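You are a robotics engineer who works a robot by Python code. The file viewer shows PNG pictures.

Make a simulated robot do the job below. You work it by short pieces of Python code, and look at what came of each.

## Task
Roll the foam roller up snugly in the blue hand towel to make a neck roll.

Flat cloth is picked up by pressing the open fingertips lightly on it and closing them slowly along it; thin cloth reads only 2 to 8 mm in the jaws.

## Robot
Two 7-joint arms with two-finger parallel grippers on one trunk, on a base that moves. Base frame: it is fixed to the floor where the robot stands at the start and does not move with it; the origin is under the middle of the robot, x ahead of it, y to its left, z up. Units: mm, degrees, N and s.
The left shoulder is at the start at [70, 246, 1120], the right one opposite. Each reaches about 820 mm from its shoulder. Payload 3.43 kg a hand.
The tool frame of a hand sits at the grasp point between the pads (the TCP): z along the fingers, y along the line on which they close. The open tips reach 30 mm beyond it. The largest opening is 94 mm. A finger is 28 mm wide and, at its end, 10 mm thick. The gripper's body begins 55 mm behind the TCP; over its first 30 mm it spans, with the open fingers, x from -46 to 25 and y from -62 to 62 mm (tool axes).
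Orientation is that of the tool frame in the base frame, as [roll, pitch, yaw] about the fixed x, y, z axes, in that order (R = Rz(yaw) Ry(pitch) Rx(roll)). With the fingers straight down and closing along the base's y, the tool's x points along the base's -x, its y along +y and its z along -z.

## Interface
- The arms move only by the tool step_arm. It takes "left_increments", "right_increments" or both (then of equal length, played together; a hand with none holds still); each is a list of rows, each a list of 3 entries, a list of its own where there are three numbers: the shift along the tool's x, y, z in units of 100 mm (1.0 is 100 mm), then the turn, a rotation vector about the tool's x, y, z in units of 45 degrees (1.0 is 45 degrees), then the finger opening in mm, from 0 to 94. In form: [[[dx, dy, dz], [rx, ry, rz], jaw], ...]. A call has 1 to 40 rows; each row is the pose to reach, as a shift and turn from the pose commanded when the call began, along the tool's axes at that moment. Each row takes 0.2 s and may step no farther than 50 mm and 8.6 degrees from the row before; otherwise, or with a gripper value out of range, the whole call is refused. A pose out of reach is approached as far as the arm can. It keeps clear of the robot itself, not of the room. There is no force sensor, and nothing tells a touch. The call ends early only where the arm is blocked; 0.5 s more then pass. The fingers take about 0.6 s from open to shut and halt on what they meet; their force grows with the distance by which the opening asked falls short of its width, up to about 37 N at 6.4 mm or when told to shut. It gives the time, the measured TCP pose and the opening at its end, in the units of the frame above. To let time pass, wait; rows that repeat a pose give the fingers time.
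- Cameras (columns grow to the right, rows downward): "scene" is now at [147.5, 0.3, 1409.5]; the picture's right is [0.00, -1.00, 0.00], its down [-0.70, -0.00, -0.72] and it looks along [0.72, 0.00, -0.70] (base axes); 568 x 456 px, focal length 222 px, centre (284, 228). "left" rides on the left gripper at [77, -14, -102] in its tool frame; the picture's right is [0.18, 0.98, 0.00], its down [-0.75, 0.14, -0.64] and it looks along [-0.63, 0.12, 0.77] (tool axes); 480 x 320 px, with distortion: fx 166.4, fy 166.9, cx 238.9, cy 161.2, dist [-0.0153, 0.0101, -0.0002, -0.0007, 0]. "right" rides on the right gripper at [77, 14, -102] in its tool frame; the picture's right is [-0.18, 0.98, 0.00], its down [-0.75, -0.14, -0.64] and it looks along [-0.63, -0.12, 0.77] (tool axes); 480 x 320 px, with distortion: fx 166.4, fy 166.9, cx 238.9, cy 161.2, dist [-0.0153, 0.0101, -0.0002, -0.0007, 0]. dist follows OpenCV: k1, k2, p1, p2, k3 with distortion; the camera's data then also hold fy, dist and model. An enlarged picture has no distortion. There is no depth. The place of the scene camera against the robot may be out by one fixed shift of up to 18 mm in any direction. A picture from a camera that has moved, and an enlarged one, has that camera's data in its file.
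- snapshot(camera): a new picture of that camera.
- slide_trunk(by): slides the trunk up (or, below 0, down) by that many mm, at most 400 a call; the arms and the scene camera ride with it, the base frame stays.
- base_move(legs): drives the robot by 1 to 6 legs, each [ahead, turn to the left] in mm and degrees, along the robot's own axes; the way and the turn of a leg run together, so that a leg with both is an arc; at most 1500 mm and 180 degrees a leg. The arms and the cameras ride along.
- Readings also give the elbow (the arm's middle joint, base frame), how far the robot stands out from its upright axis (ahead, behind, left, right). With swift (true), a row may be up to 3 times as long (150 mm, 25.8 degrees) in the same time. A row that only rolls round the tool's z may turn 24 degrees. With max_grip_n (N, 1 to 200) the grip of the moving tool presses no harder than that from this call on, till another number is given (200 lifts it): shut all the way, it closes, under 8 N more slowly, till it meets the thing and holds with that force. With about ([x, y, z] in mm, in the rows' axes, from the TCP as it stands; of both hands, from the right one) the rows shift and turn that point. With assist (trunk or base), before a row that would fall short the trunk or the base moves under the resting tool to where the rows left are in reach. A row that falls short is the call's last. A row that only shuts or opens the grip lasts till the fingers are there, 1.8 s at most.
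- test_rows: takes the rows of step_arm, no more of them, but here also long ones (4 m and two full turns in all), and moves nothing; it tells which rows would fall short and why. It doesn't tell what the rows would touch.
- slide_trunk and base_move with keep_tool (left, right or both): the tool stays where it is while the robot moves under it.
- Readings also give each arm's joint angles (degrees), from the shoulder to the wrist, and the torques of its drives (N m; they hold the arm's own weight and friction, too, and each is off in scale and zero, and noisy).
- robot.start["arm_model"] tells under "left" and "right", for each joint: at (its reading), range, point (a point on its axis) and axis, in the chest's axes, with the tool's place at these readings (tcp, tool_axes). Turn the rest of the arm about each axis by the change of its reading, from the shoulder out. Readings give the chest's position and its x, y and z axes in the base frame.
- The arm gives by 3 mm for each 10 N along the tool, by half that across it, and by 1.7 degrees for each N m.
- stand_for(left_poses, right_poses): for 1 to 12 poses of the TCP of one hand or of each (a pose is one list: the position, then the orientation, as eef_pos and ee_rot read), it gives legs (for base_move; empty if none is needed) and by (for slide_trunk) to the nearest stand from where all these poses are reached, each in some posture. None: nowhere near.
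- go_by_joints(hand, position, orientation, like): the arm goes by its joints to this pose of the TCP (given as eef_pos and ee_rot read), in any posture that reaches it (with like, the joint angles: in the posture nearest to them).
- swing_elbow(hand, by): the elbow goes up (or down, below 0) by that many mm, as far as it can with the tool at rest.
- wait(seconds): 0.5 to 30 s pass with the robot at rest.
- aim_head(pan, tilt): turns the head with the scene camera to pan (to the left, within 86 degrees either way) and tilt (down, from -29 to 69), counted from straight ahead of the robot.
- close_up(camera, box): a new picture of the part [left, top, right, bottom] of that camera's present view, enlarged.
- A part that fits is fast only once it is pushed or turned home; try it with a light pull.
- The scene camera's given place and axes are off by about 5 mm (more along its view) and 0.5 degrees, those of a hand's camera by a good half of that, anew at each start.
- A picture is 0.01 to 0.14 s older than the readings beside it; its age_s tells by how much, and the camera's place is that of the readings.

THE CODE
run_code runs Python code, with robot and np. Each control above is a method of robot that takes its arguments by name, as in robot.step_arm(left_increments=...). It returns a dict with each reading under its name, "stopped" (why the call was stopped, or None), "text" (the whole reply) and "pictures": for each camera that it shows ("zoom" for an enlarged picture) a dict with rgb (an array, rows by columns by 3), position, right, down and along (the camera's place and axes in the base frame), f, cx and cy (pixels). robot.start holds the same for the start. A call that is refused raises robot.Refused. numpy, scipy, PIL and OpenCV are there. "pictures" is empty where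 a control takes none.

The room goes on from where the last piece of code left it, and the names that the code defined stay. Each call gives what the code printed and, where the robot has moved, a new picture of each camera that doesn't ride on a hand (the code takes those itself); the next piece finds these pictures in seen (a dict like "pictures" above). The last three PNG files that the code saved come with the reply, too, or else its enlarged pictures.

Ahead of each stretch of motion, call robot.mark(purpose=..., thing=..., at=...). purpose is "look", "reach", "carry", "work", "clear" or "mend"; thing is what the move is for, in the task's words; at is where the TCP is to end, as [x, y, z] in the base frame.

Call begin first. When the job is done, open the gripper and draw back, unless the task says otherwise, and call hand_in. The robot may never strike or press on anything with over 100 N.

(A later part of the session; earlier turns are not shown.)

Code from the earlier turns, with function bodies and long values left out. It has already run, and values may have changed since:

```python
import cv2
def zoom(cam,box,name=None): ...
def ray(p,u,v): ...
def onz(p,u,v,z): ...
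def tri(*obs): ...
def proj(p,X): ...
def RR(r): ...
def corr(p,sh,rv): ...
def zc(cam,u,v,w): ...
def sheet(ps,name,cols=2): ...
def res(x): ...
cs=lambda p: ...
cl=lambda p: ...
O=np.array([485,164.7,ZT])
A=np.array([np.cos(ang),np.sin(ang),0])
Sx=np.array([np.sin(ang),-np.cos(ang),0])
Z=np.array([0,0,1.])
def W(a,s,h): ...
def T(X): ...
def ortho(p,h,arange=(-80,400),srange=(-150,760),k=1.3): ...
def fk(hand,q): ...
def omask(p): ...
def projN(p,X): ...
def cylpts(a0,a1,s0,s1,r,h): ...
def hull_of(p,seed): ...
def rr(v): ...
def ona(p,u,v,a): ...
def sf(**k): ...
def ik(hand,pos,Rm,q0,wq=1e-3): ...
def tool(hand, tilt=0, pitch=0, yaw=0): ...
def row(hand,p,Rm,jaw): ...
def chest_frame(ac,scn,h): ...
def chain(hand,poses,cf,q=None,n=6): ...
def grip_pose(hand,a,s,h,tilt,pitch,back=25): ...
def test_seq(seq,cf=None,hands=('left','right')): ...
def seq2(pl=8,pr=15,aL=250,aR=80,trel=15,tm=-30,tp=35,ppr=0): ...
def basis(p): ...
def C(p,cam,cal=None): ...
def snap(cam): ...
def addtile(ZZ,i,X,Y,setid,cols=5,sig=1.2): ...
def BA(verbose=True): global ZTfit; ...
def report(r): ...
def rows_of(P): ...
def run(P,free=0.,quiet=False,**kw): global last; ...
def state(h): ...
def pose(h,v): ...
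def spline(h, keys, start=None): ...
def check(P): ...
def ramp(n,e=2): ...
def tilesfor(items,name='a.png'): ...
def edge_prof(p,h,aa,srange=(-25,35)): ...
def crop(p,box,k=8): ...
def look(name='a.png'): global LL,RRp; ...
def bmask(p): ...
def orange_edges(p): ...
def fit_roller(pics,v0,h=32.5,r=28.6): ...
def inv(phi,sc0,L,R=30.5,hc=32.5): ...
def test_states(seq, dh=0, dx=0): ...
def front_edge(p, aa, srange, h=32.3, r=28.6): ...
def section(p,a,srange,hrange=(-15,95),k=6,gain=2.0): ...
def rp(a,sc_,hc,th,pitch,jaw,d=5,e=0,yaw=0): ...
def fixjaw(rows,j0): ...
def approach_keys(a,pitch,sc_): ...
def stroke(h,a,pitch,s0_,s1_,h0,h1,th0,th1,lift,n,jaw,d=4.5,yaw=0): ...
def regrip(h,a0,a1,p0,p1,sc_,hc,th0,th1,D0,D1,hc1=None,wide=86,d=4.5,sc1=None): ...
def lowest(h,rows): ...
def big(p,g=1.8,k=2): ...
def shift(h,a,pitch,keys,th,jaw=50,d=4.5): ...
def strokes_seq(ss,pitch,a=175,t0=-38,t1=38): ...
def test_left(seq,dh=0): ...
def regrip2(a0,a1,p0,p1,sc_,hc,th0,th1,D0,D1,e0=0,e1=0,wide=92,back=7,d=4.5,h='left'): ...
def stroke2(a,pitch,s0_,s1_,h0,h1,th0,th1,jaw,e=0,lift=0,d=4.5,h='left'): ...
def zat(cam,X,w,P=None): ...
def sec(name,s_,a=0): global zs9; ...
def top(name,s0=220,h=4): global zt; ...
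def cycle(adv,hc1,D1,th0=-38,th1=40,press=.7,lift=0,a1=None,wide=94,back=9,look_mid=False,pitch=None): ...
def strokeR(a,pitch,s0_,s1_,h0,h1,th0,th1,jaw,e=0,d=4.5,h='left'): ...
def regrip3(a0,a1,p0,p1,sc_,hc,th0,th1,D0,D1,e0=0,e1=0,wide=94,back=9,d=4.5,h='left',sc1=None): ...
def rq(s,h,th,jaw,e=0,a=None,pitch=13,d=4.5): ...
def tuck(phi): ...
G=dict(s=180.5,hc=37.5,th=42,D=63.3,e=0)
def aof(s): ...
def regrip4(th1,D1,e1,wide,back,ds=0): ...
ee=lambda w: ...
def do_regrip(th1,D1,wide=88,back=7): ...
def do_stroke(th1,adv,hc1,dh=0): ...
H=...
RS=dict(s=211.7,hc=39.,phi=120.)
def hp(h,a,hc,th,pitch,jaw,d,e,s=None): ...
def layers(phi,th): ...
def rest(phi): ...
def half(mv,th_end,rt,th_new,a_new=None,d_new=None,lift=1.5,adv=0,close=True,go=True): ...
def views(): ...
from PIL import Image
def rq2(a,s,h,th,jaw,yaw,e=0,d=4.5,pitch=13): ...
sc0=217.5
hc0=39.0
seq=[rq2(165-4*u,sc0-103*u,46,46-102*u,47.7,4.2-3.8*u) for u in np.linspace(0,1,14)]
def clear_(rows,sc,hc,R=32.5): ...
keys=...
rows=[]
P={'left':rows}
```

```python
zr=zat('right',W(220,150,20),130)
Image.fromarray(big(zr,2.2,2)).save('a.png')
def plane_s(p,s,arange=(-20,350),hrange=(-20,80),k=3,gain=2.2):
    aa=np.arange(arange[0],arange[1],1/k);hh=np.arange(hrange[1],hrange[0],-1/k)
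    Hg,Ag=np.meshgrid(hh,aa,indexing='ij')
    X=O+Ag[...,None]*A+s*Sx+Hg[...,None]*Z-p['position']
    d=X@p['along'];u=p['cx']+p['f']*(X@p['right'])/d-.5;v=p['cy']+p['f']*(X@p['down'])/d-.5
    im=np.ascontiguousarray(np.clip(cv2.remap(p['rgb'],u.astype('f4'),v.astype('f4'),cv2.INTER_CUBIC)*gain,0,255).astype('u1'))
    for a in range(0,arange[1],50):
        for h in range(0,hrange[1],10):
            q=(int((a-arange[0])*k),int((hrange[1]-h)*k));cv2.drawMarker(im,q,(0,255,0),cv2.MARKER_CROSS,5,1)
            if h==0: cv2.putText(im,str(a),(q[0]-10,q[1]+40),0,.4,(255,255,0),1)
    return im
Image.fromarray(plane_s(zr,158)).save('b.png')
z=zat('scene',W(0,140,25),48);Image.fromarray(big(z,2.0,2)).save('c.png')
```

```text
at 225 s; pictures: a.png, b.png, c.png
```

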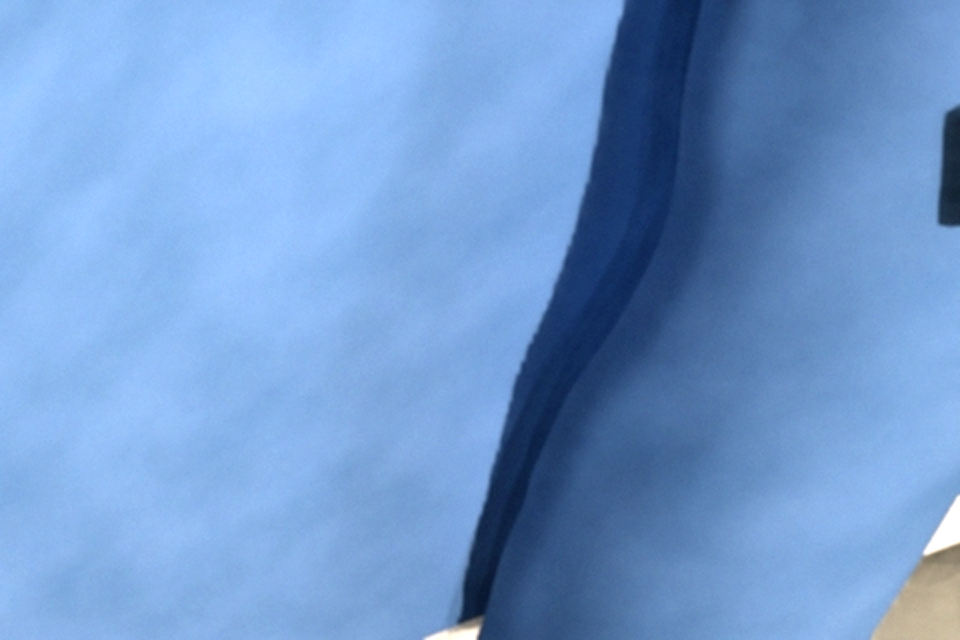

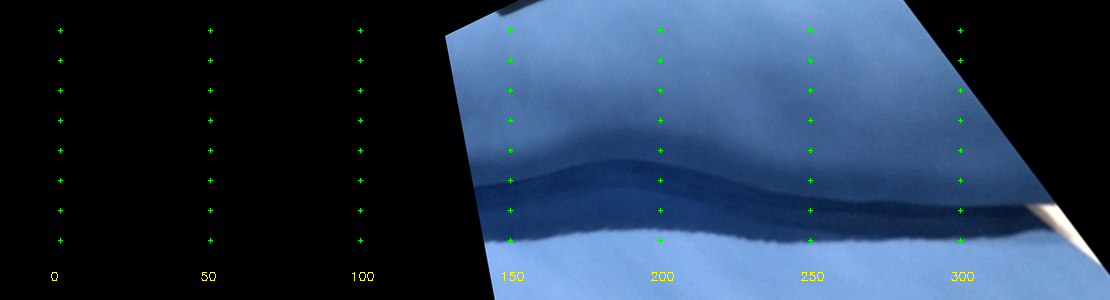

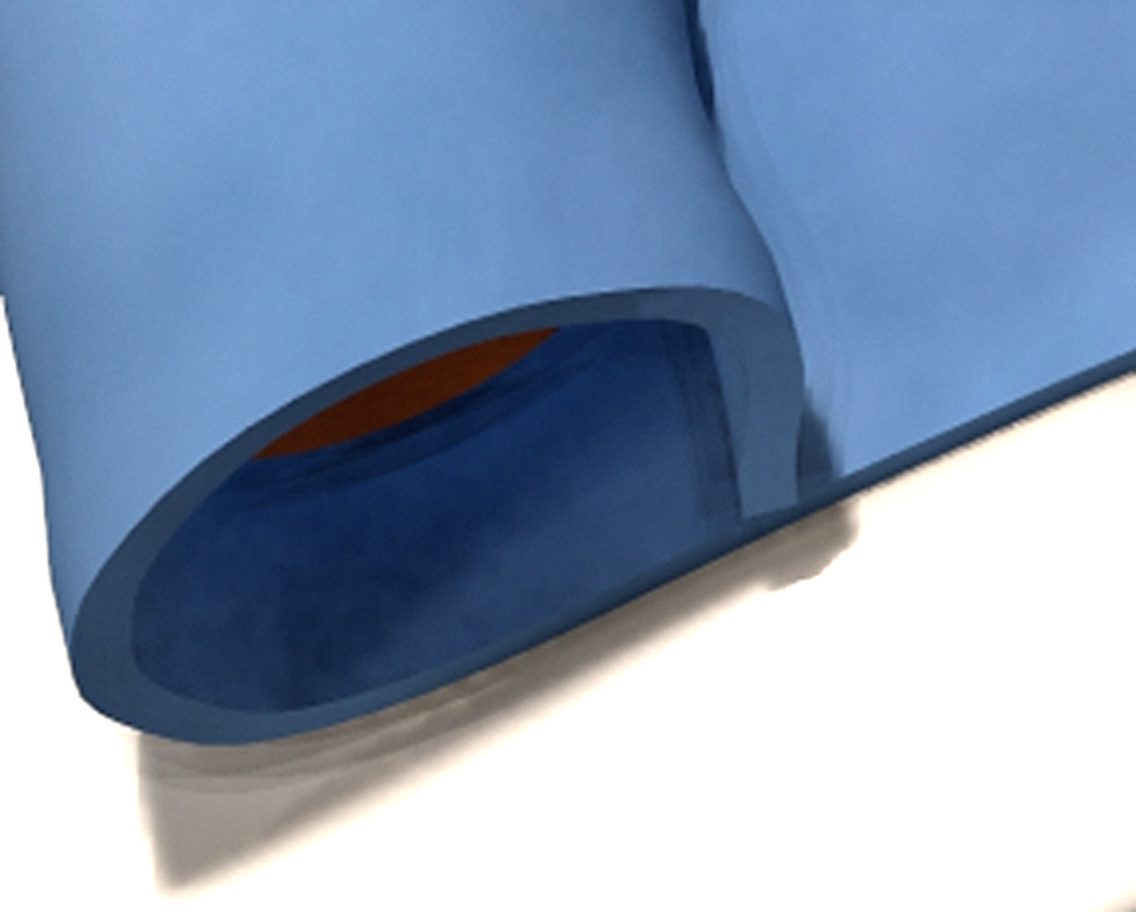

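```python
YAW=0.5
rows=[]
for u in ramp(5,1.5): rows.append(rq2(165,121.2-15.5*u,45.2-6.4*u**1.5,-56-4*u,47.7,YAW,0,3.2))
s0_=105.7
for u in ramp(17,1.5):
    f=94*u
    rows.append(rq2(165+0.5*u,s0_+30.6*np.radians(f)+np.interp(f,[0,15,33,50,80],[0,5,7,7,4]),np.interp(f,[0,8,15,33,70,94],[38.8,38.5,39,40.3,40.3,37.5]),-60+f,47.7,YAW,0,3.2))
P={'left':rows};print(np.round(lowest('left',rows),1))
sE=s0_+30.6*np.radians(94)+4;print(sE)
for s_ in(198,204,210):
    for t_ in(-24,-20):
        print(s_,t_,test_states([(rp(165,s_,39,42,13,50),rp(70,s_,39,t_,26,70,3.5))]))
if check(P):
    robot.mark(purpose='work',thing='foam roller in the towel',at=rows[-1][0].round().tolist())
    r=run(P)
    sec('a.png',160,-4);look('c.png')
    zt=zat('scene',W(150,300,10),260);Image.fromarray(ortho(zt,4,(-70,400),(60,580),1.8)).save('b.png')
```

```text
[ 8.8  7.3  5.3  3.   1.7  2.4  4.3  7.  10.1 13.5 17.2 20.8 24.5 28.4
 32.4 34.1 30.1 25.7 21.3 17.  12.9 11. ]
159.9026506043649
198 -24 every row is in reach
198 -20 every row is in reach
204 -24 every row is in reach
204 -20 every row is in reach
210 -24 every row is in reach
210 -20 every row is in reach
left 22 rows, max step [7.3 5.9]
every row is in reach
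left tcp [158.8 175.6  61. ] tip [165.5 159.2  36.8] err [-0.1  1.   1.9] rot err [-0.1  0.1 -0.1] w 63.0 q [106.0, 21.0, 55.0, 91.0, -48.0, -118.0, -53.0] tau [15.66, -0.35, 5.4, -4.17, 0.16, -0.32, 0.42]
right tcp [  2.6 483.1 240.8] tip [  7.4 483.1 211.2] err [-2.5  3.1  1.2] rot err [ 0.1 -0.3 -0.1] w 93.9 q [104.0, 45.0, 94.0, 103.0, 61.0, 114.0, -168.0] tau [12.95, 0.41, 8.47, -0.82, -0.02, -0.09, 0.06]
t 230.0 stopped None chest z 1122.7
["left joints allow a turn about the tool's z of: [140.0, -240.0]"]
at 230 s; pictures: scene, a.png, c.png, b.png
```

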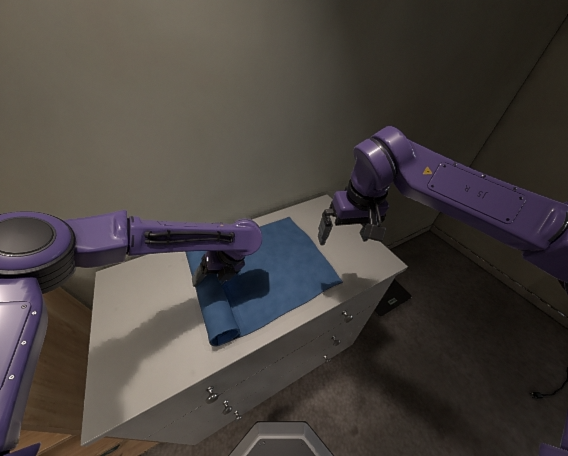

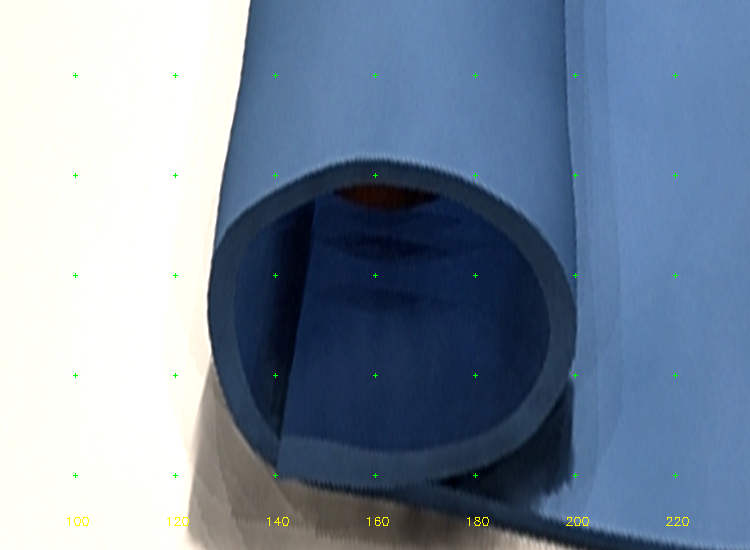

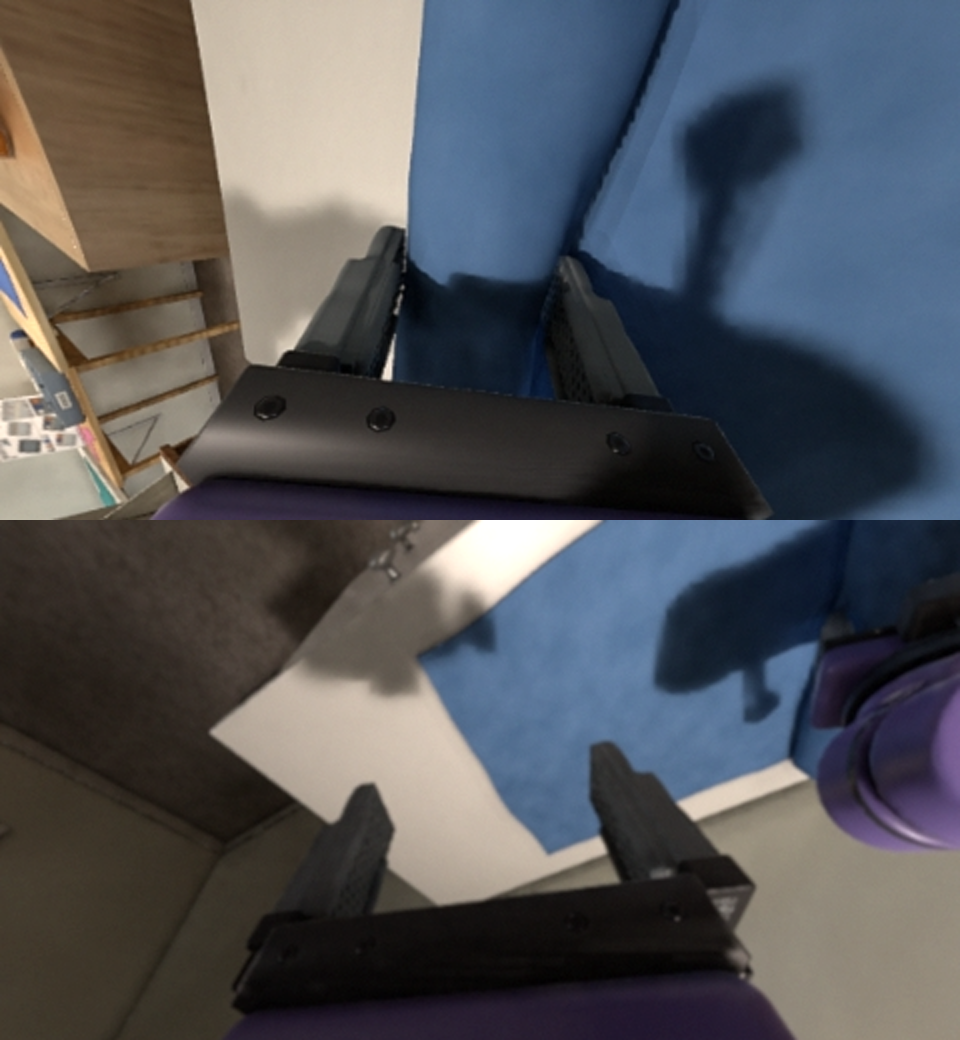

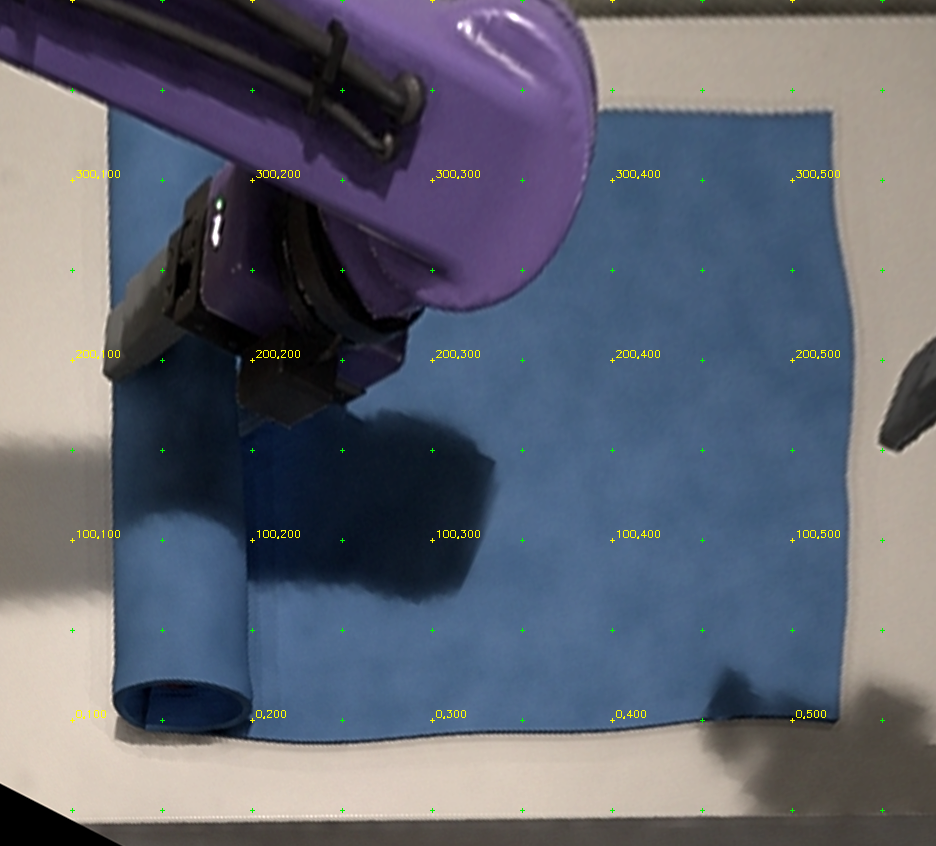

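```python
YAW=0.9
def rq(s,h,th,jaw,e=0,a=None,pitch=13,d=4.5): return pose('left',rp(165+(s-160)*np.sin(np.radians(YAW)) if a is None else a,s,h,th,pitch,jaw,d,e,yaw=YAW))
G.update(s=160.5,hc=38.0,th=34,D=63.0,e=0.,jaw=47.7,e_grip=0.)
rows=regrip4(-40,63.7,0,88,7);print(np.round(lowest('left',rows),1));print(clear_(rows,161,37.5,33))
ok=do_regrip(-40,63.7);print(ok,G)
sec('a.png',160,-7);look('c.png')
```

```text
[ 9.3 12.3 18.1 24.4 30.7 37.9 32.4 25.8 20.1 14.3  8.6  5.3  7.5]
[(2.9, 1.1), (7.4, 2.7), (12.4, 4.7), (13.8, 8.4), (11.7, 10.5), (11.6, 10.6), (11.5, 10.7), (10.0, 12.2), (7.5, 14.8), (4.6, 14.2), (3.4, 8.3), (2.4, 2.3), (-9.1, -9.2)]
left 13 rows, max step [6.1 7.9]
every row is in reach
["left joints allow a turn about the tool's z of: [80.0, -250.0]"]
grip 63.4 err [-1.1 -0.2  1.8] [10.96, -1.18]
True {'s': 160.5, 'hc': 38.0, 'th': -40, 'D': 63.4, 'e': 0.0, 'jaw': 47.7, 'e_grip': 0.0}
at 234 s; pictures: scene, a.png, c.png
```

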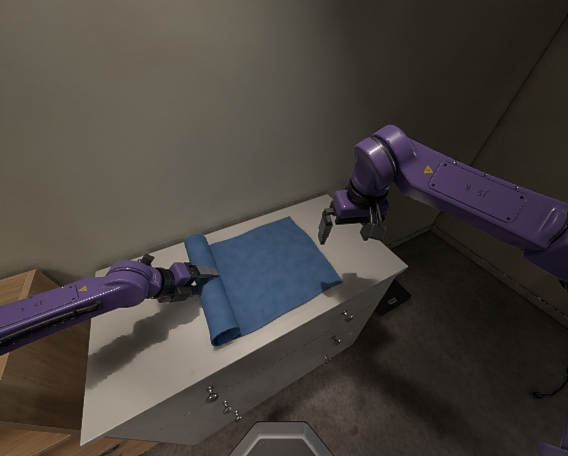

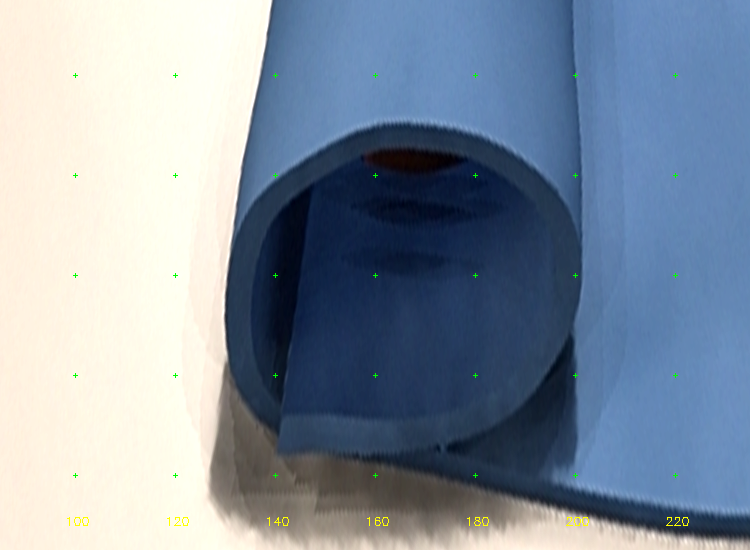

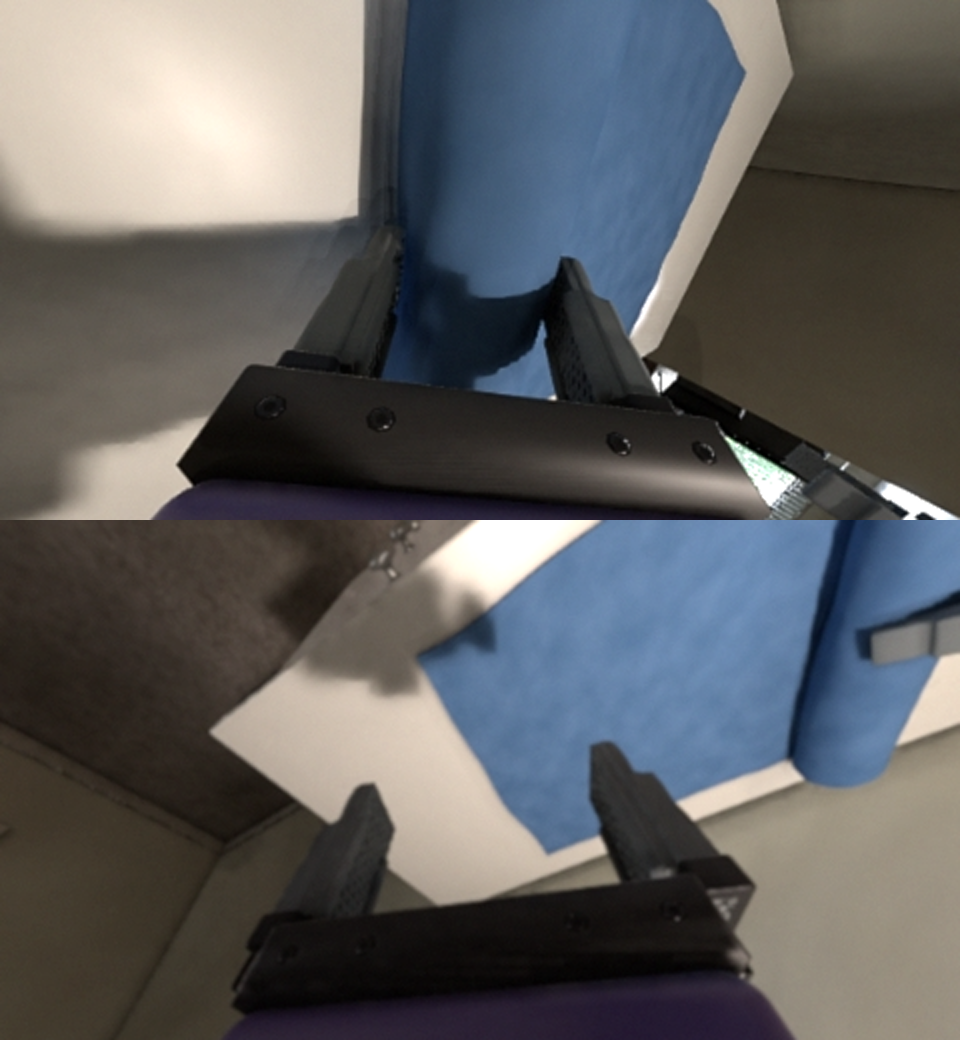

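```python
n=14
Ls=[];sA=162.4;sB=sA+43
for u in ramp(n,1.5):
    Ls.append(rq(sA+43*u,np.interp(u,[0,.15,.5,1],[35.7,37.8,38.3,38.0]),-40+82*u,47.7,0,a=165+0.7*u,d=1.5))
sR=sB-(70-165)*np.tan(np.radians(YAW));print(sB,sR)
Rs=spline('right',[(8,[22,270,165,-8,20,-8,94]),(12,rp(48,sR+4,39,-21,25,94,-58,0,0)),(14,rp(58,sR,39,-24,26,94,-32,0,YAW))])
P={'left':Ls,'right':Rs};print(np.round(lowest('left',Ls),1));print(clear_(Rs,sR,37.5,34))
if check(P):
    robot.mark(purpose='work',thing='foam roller in the towel',at=Ls[-1][0].round().tolist())
    r=run(P)
    sec('a.png',205,-7);look('c.png')
```

```text
205.4 206.89237925574818
[ 9.6 14.1 18.4 22.5 26.8 31.2 34.3 29.9 25.6 21.4 17.5 13.8 10.4  8.8]
[(300.2, 223.6), (274.8, 200.5), (250.2, 178.0), (226.3, 156.5), (203.2, 136.1), (180.8, 117.1), (159.4, 100.2), (138.9, 86.0), (114.7, 70.7), (86.6, 55.0), (61.1, 45.1), (43.4, 38.0), (32.2, 30.3), (24.1, 23.1)]
left 14 rows, max step [6.5 6.3]
right 14 rows, max step [34.6  4.8]
every row is in reach
left tcp [159.5 226.3  58.6] tip [166.  206.6  36.9] err [ 0.2  2.2 -0. ] rot err [0.  0.3 0.2] w 63.4 q [104.0, 6.0, 52.0, 73.0, -36.0, -126.0, -54.0] tau [18.09, -0.77, 4.99, -5.8, -0.31, -0.52, 0.29]
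right tcp [ 43.3 183.3  92.5] tip [ 56.7 194.1  67.9] err [-1.4  0.2 -0.4] rot err [-0.2  0.   0.1] w 93.9 q [103.0, -12.0, 74.0, 95.0, 36.0, 106.0, -139.0] tau [10.93, 3.59, 7.66, -0.95, -0.7, -0.06, 0.16]
t 237.4 stopped None chest z 1118.9
["left joints allow a turn about the tool's z of: [140.0, -170.0]", "right joints allow a turn about the tool's z of: [360.0, -40.0]"]
at 237 s; pictures: scene, a.png, c.png
```

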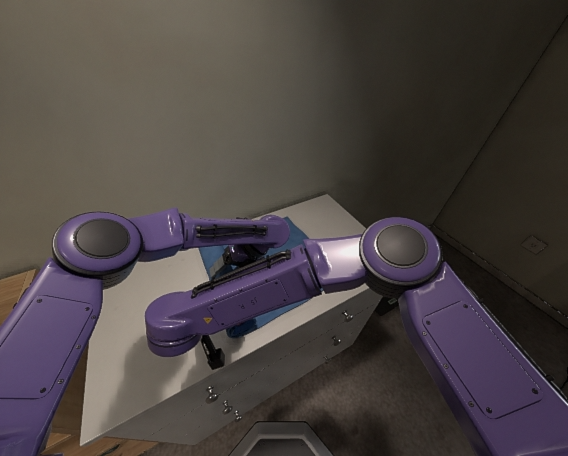

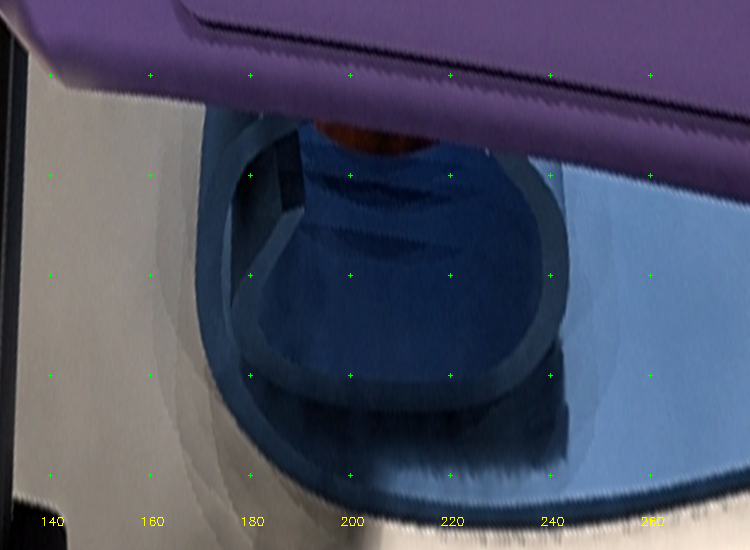

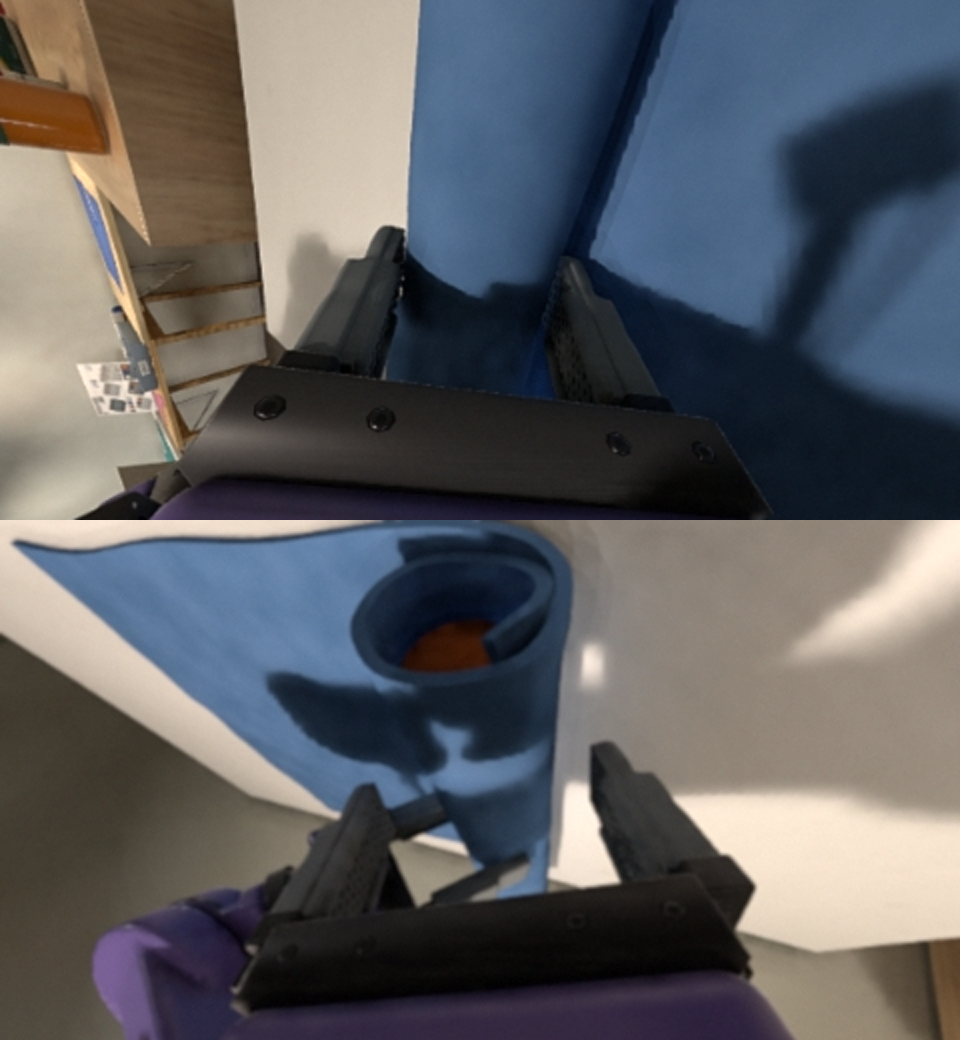

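```python
YAW=0.6
RS.update(s=206.0,hc=38.0,phi=118.0)
D1=66.5;e1=-1.6
rows=[hp('right',a_,38,-24,26,j_,d_,e_) for a_,j_,d_,e_ in[(62,90,-21,1),(66,86,-9,1),(69,80,0,0),(70,75,3.5,e1),(70,D1-16,3.5,e1)]]
P={'right':rows};print(np.round(lowest('right',rows),1),clear_(rows,207,37.5,34))
if check(P):
    robot.mark(purpose='reach',thing='foam roller in the towel',at=rows[-1][0].round().tolist())
    r=run(P)
    H['right'].update(a=70,pitch=26,d=3.5,th=-24,D=r['right_width'],e=e1,jaw=D1-16)
    H['left'].update(a=165.7,pitch=13,d=1.5,th=42,D=63.4,e=0,jaw=47.7)
    look('c.png')
    print(half('right',40,'left',-40,a_new=238,d_new=4.5,go=False))
```

```text
[32.8 22.7 15.3 12.4 14.7] [(17.0, 14.6), (11.3, 8.7), (6.3, 5.7), (2.2, 4.8), (-10.0, -7.4)]
right 5 rows, max step [12.7  0.3]
every row is in reach
left tcp [159.6 225.5  57.6] tip [165.9 205.8  35.9] err [ 0.4  1.4 -1. ] rot err [ 0.2 -0.1  0.2] w 63.4 q [103.0, 5.0, 52.0, 72.0, -36.0, -126.0, -54.0] tau [18.84, 0.38, 5.25, -5.11, -0.27, -0.6, 0.42]
right tcp [ 57.  196.4  58.9] tip [ 70.3 207.3  34.3] err [0.3 0.2 0.1] rot err [-0.2 -0.1 -0.1] w 66.0 q [98.0, -11.0, 71.0, 92.0, 34.0, 104.0, -138.0] tau [11.74, 1.74, 8.39, -0.43, -0.38, 0.02, 0.2]
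t 239.8 stopped None chest z 1119.3
["right joints allow a turn about the tool's z of: [310.0, -40.0]"]
lowest 8.9 3.1 expect 66.5
right 14 rows, max step [2.6 6.2]
left 14 rows, max step [9.2 7.9]
every row is in reach
False
at 240 s; pictures: scene, c.png
```

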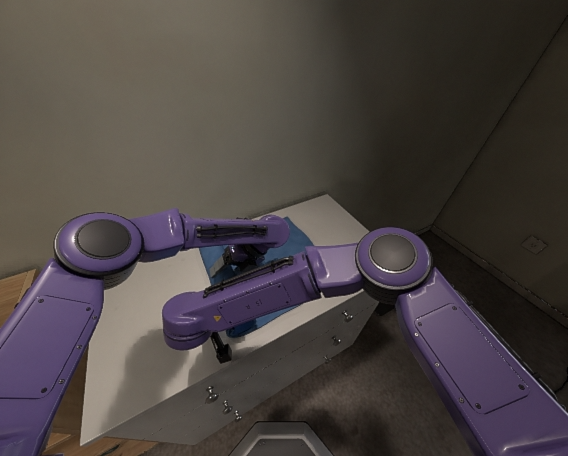

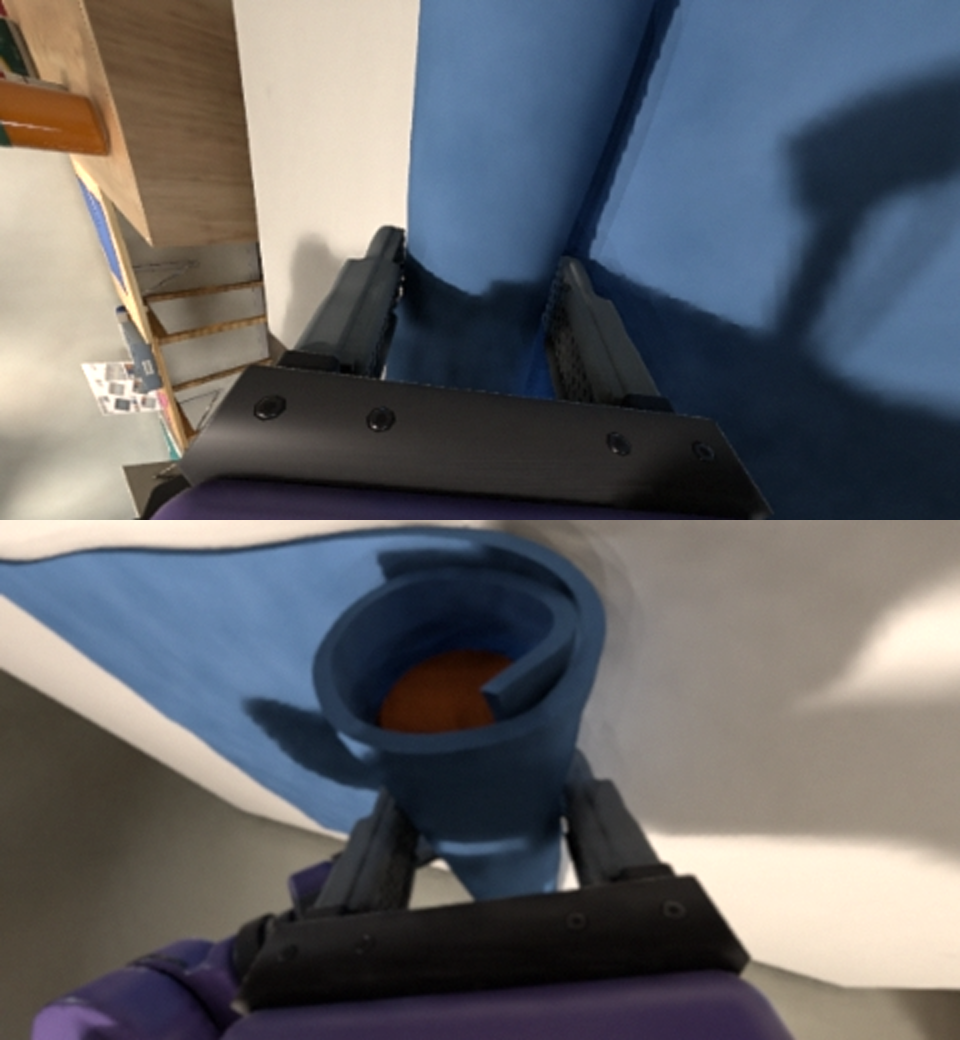

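```python
ok=half('right',40,'left',-40,a_new=238,d_new=4.5);print(ok,RS)
views()
```

```text
lowest 8.9 3.1 expect 66.5
right 14 rows, max step [2.6 6.2]
left 14 rows, max step [9.2 7.9]
every row is in reach
["left joints allow a turn about the tool's z of: [70.0, -270.0]", "right joints allow a turn about the tool's z of: [350.0, -240.0]"]
t 244.4 grip 66.5 66.0 {'left': [1.5, 1.4, 1.3], 'right': [-0.6, 0.1, -0.8]} 15.0 12.27
True {'s': 206.0, 'hc': np.float64(39.0), 'phi': 182.0}
at 244 s; pictures: scene, c.png, b.png, a.png
```

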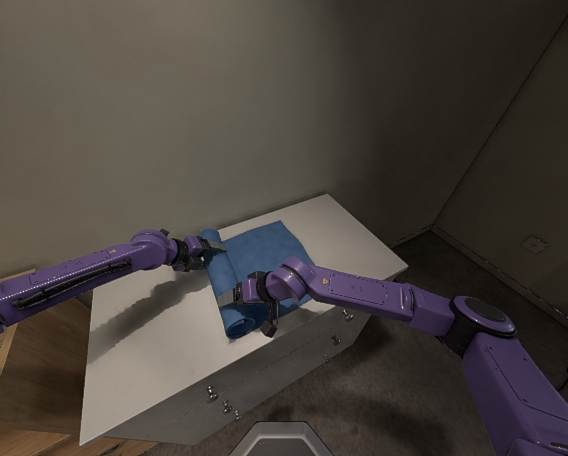

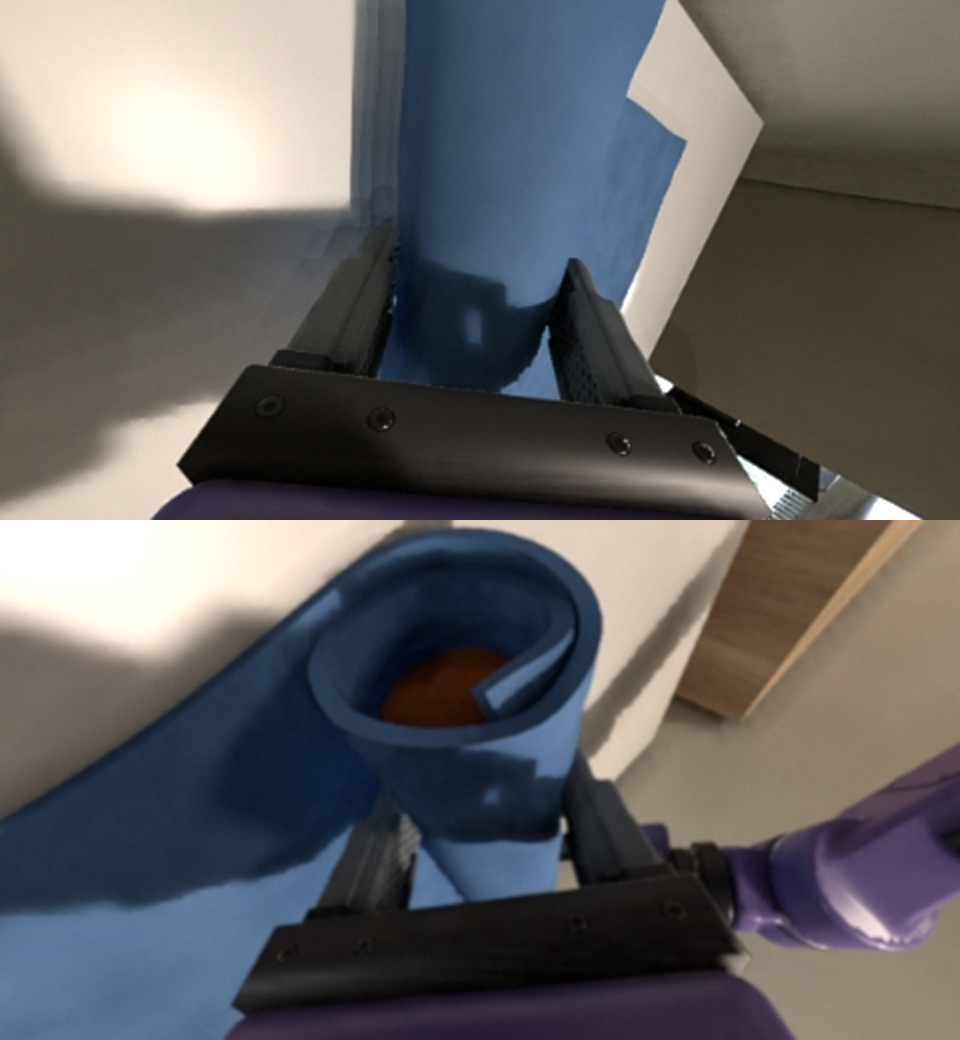

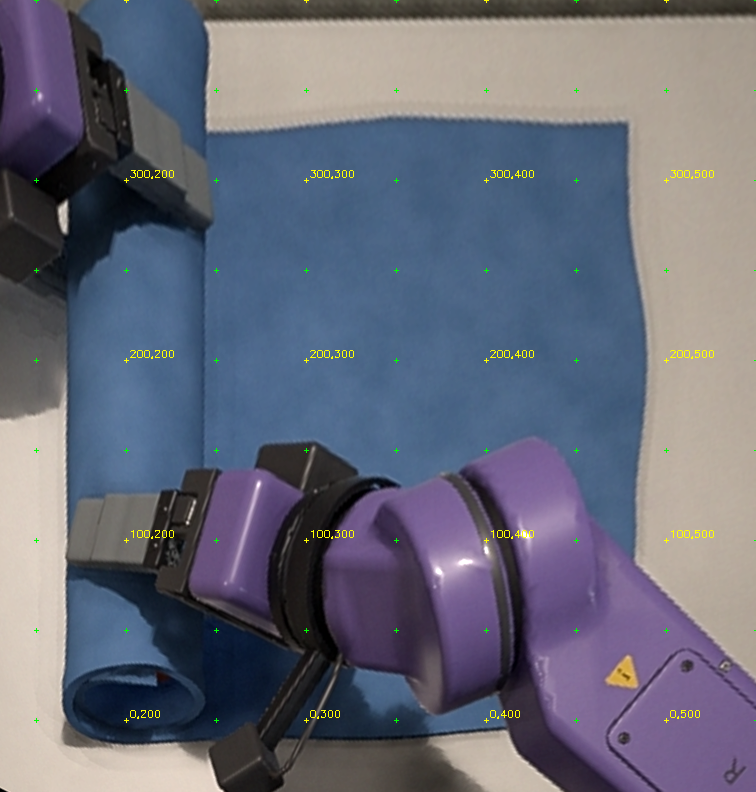

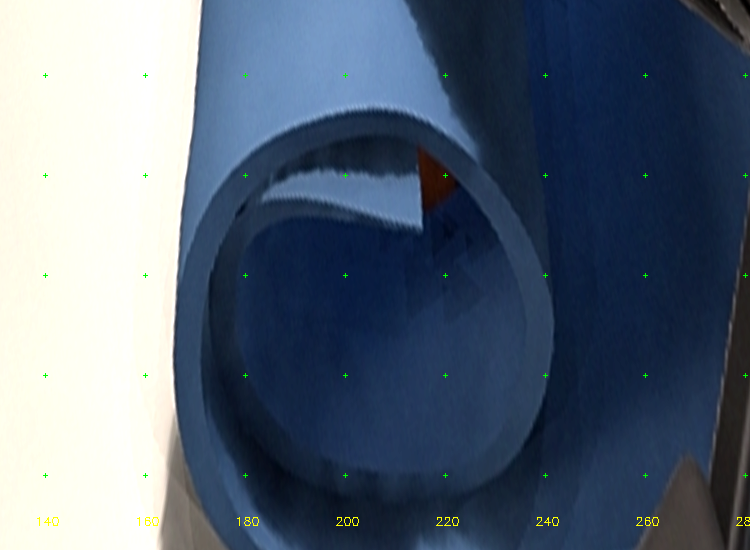

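```python
YAW=0.5
ok=half('left',40,'right',-24,d_new=3.5);print(ok,RS)
look('c.png');top('b.png',130);sec('a.png',RS['s'],-9)
```

```text
lowest 7.4 6.1 expect 69.6
left 14 rows, max step [3.3 7.7]
right 14 rows, max step [6.2 6.2]
every row is in reach
["left joints allow a turn about the tool's z of: [120.0, -270.0]", "right joints allow a turn about the tool's z of: [320.0, -40.0]"]
t 249.1 grip 68.3 65.9 {'left': [0.4, 1.8, -0.4], 'right': [-0.3, 1.3, 1.2]} 19.67 11.51
True {'s': 206.0, 'hc': np.float64(39.0), 'phi': 262.0}
at 249 s; pictures: scene, c.png, b.png, a.png
```

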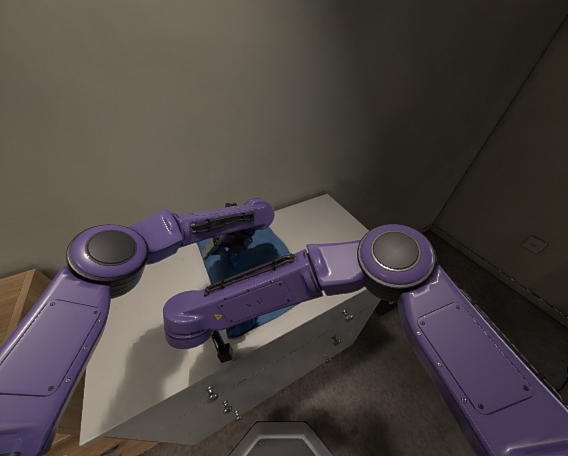

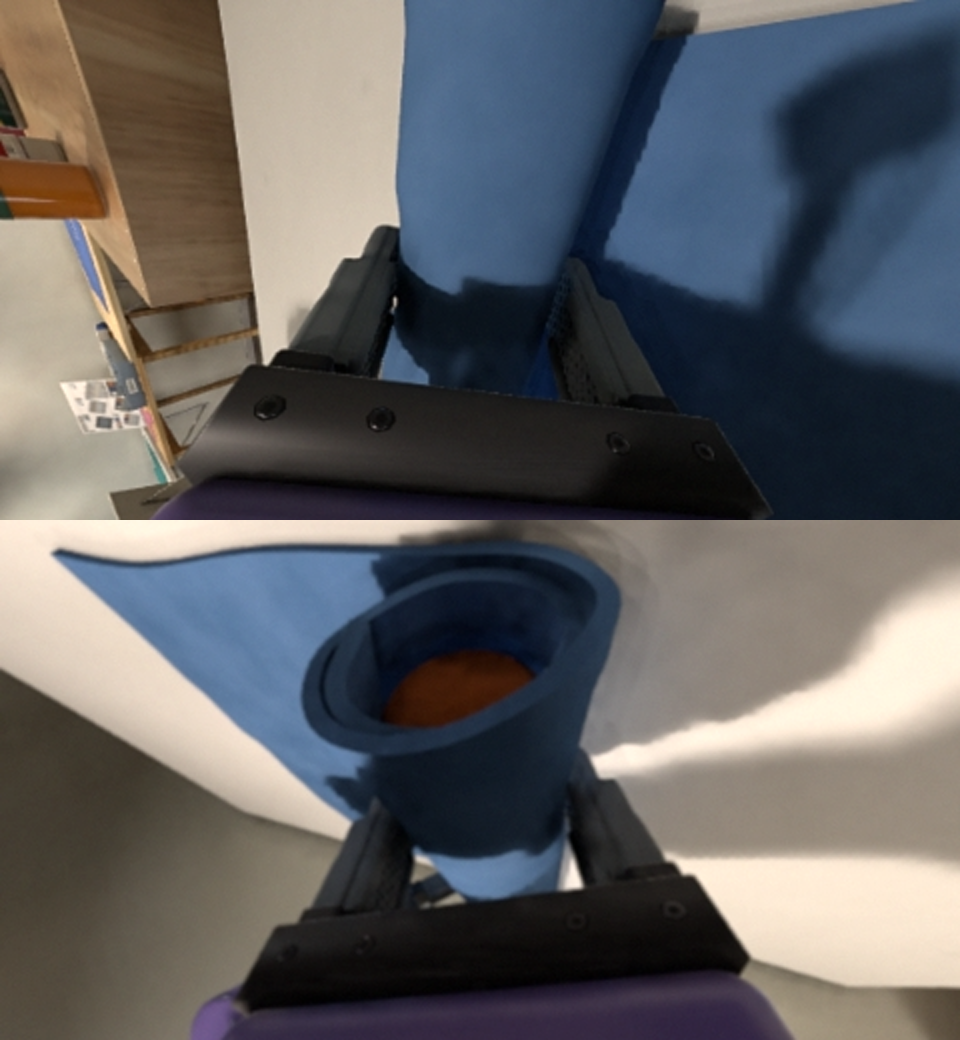

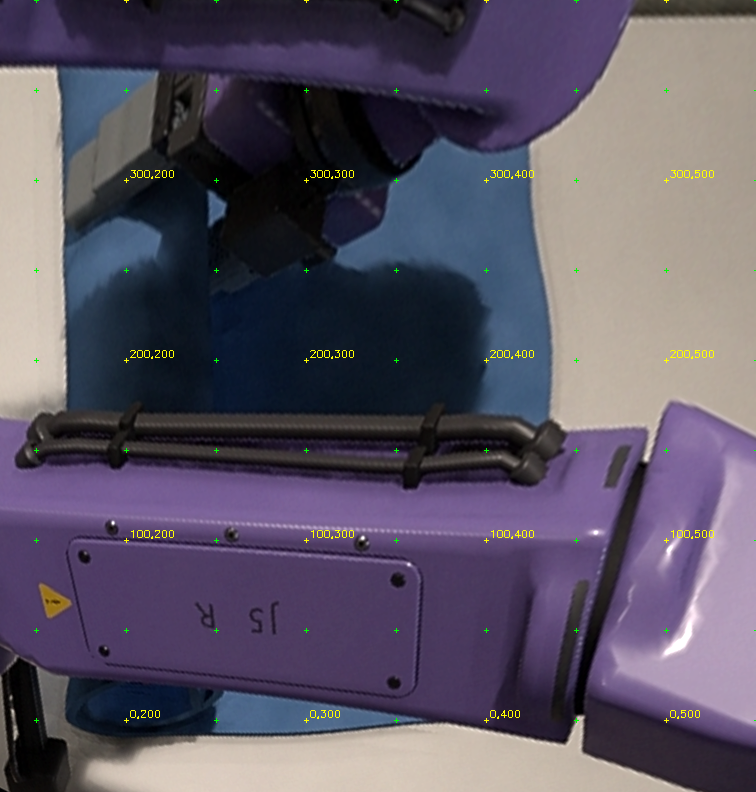

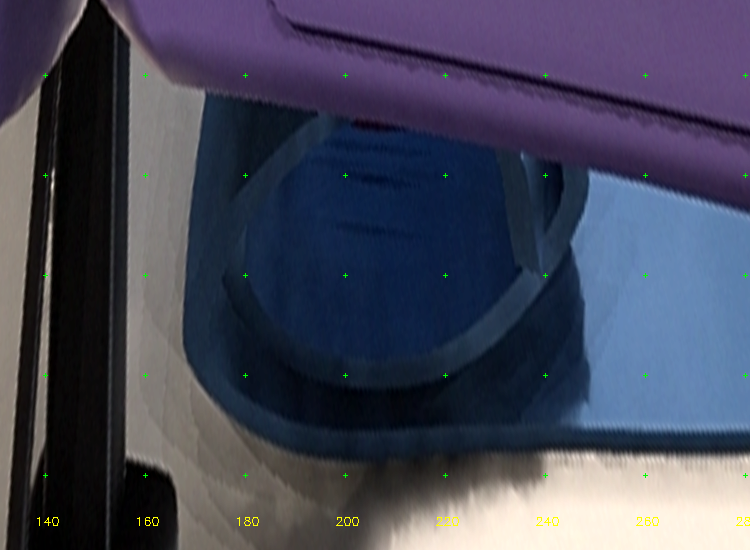

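```python
RS['phi']=266.0
ok=half('right',40,'left',-40,d_new=4.5);print(ok,RS)
look('c.png');top('b.png',130);sec('a.png',RS['s'],-9)
```

```text
lowest 7.9 3.1 expect 69.6
right 14 rows, max step [2.5 6.2]
left 14 rows, max step [6.5 7.7]
every row is in reach
["left joints allow a turn about the tool's z of: [70.0, -270.0]", "right joints allow a turn about the tool's z of: [350.0, -60.0]"]
t 253.9 grip 68.8 68.2 {'left': [1.4, 0.9, 0.4], 'right': [1.1, 0.2, 0.6]} 13.79 12.55
True {'s': 206.0, 'hc': np.float64(39.0), 'phi': 330.0}
at 254 s; pictures: scene, c.png, b.png, a.png
```

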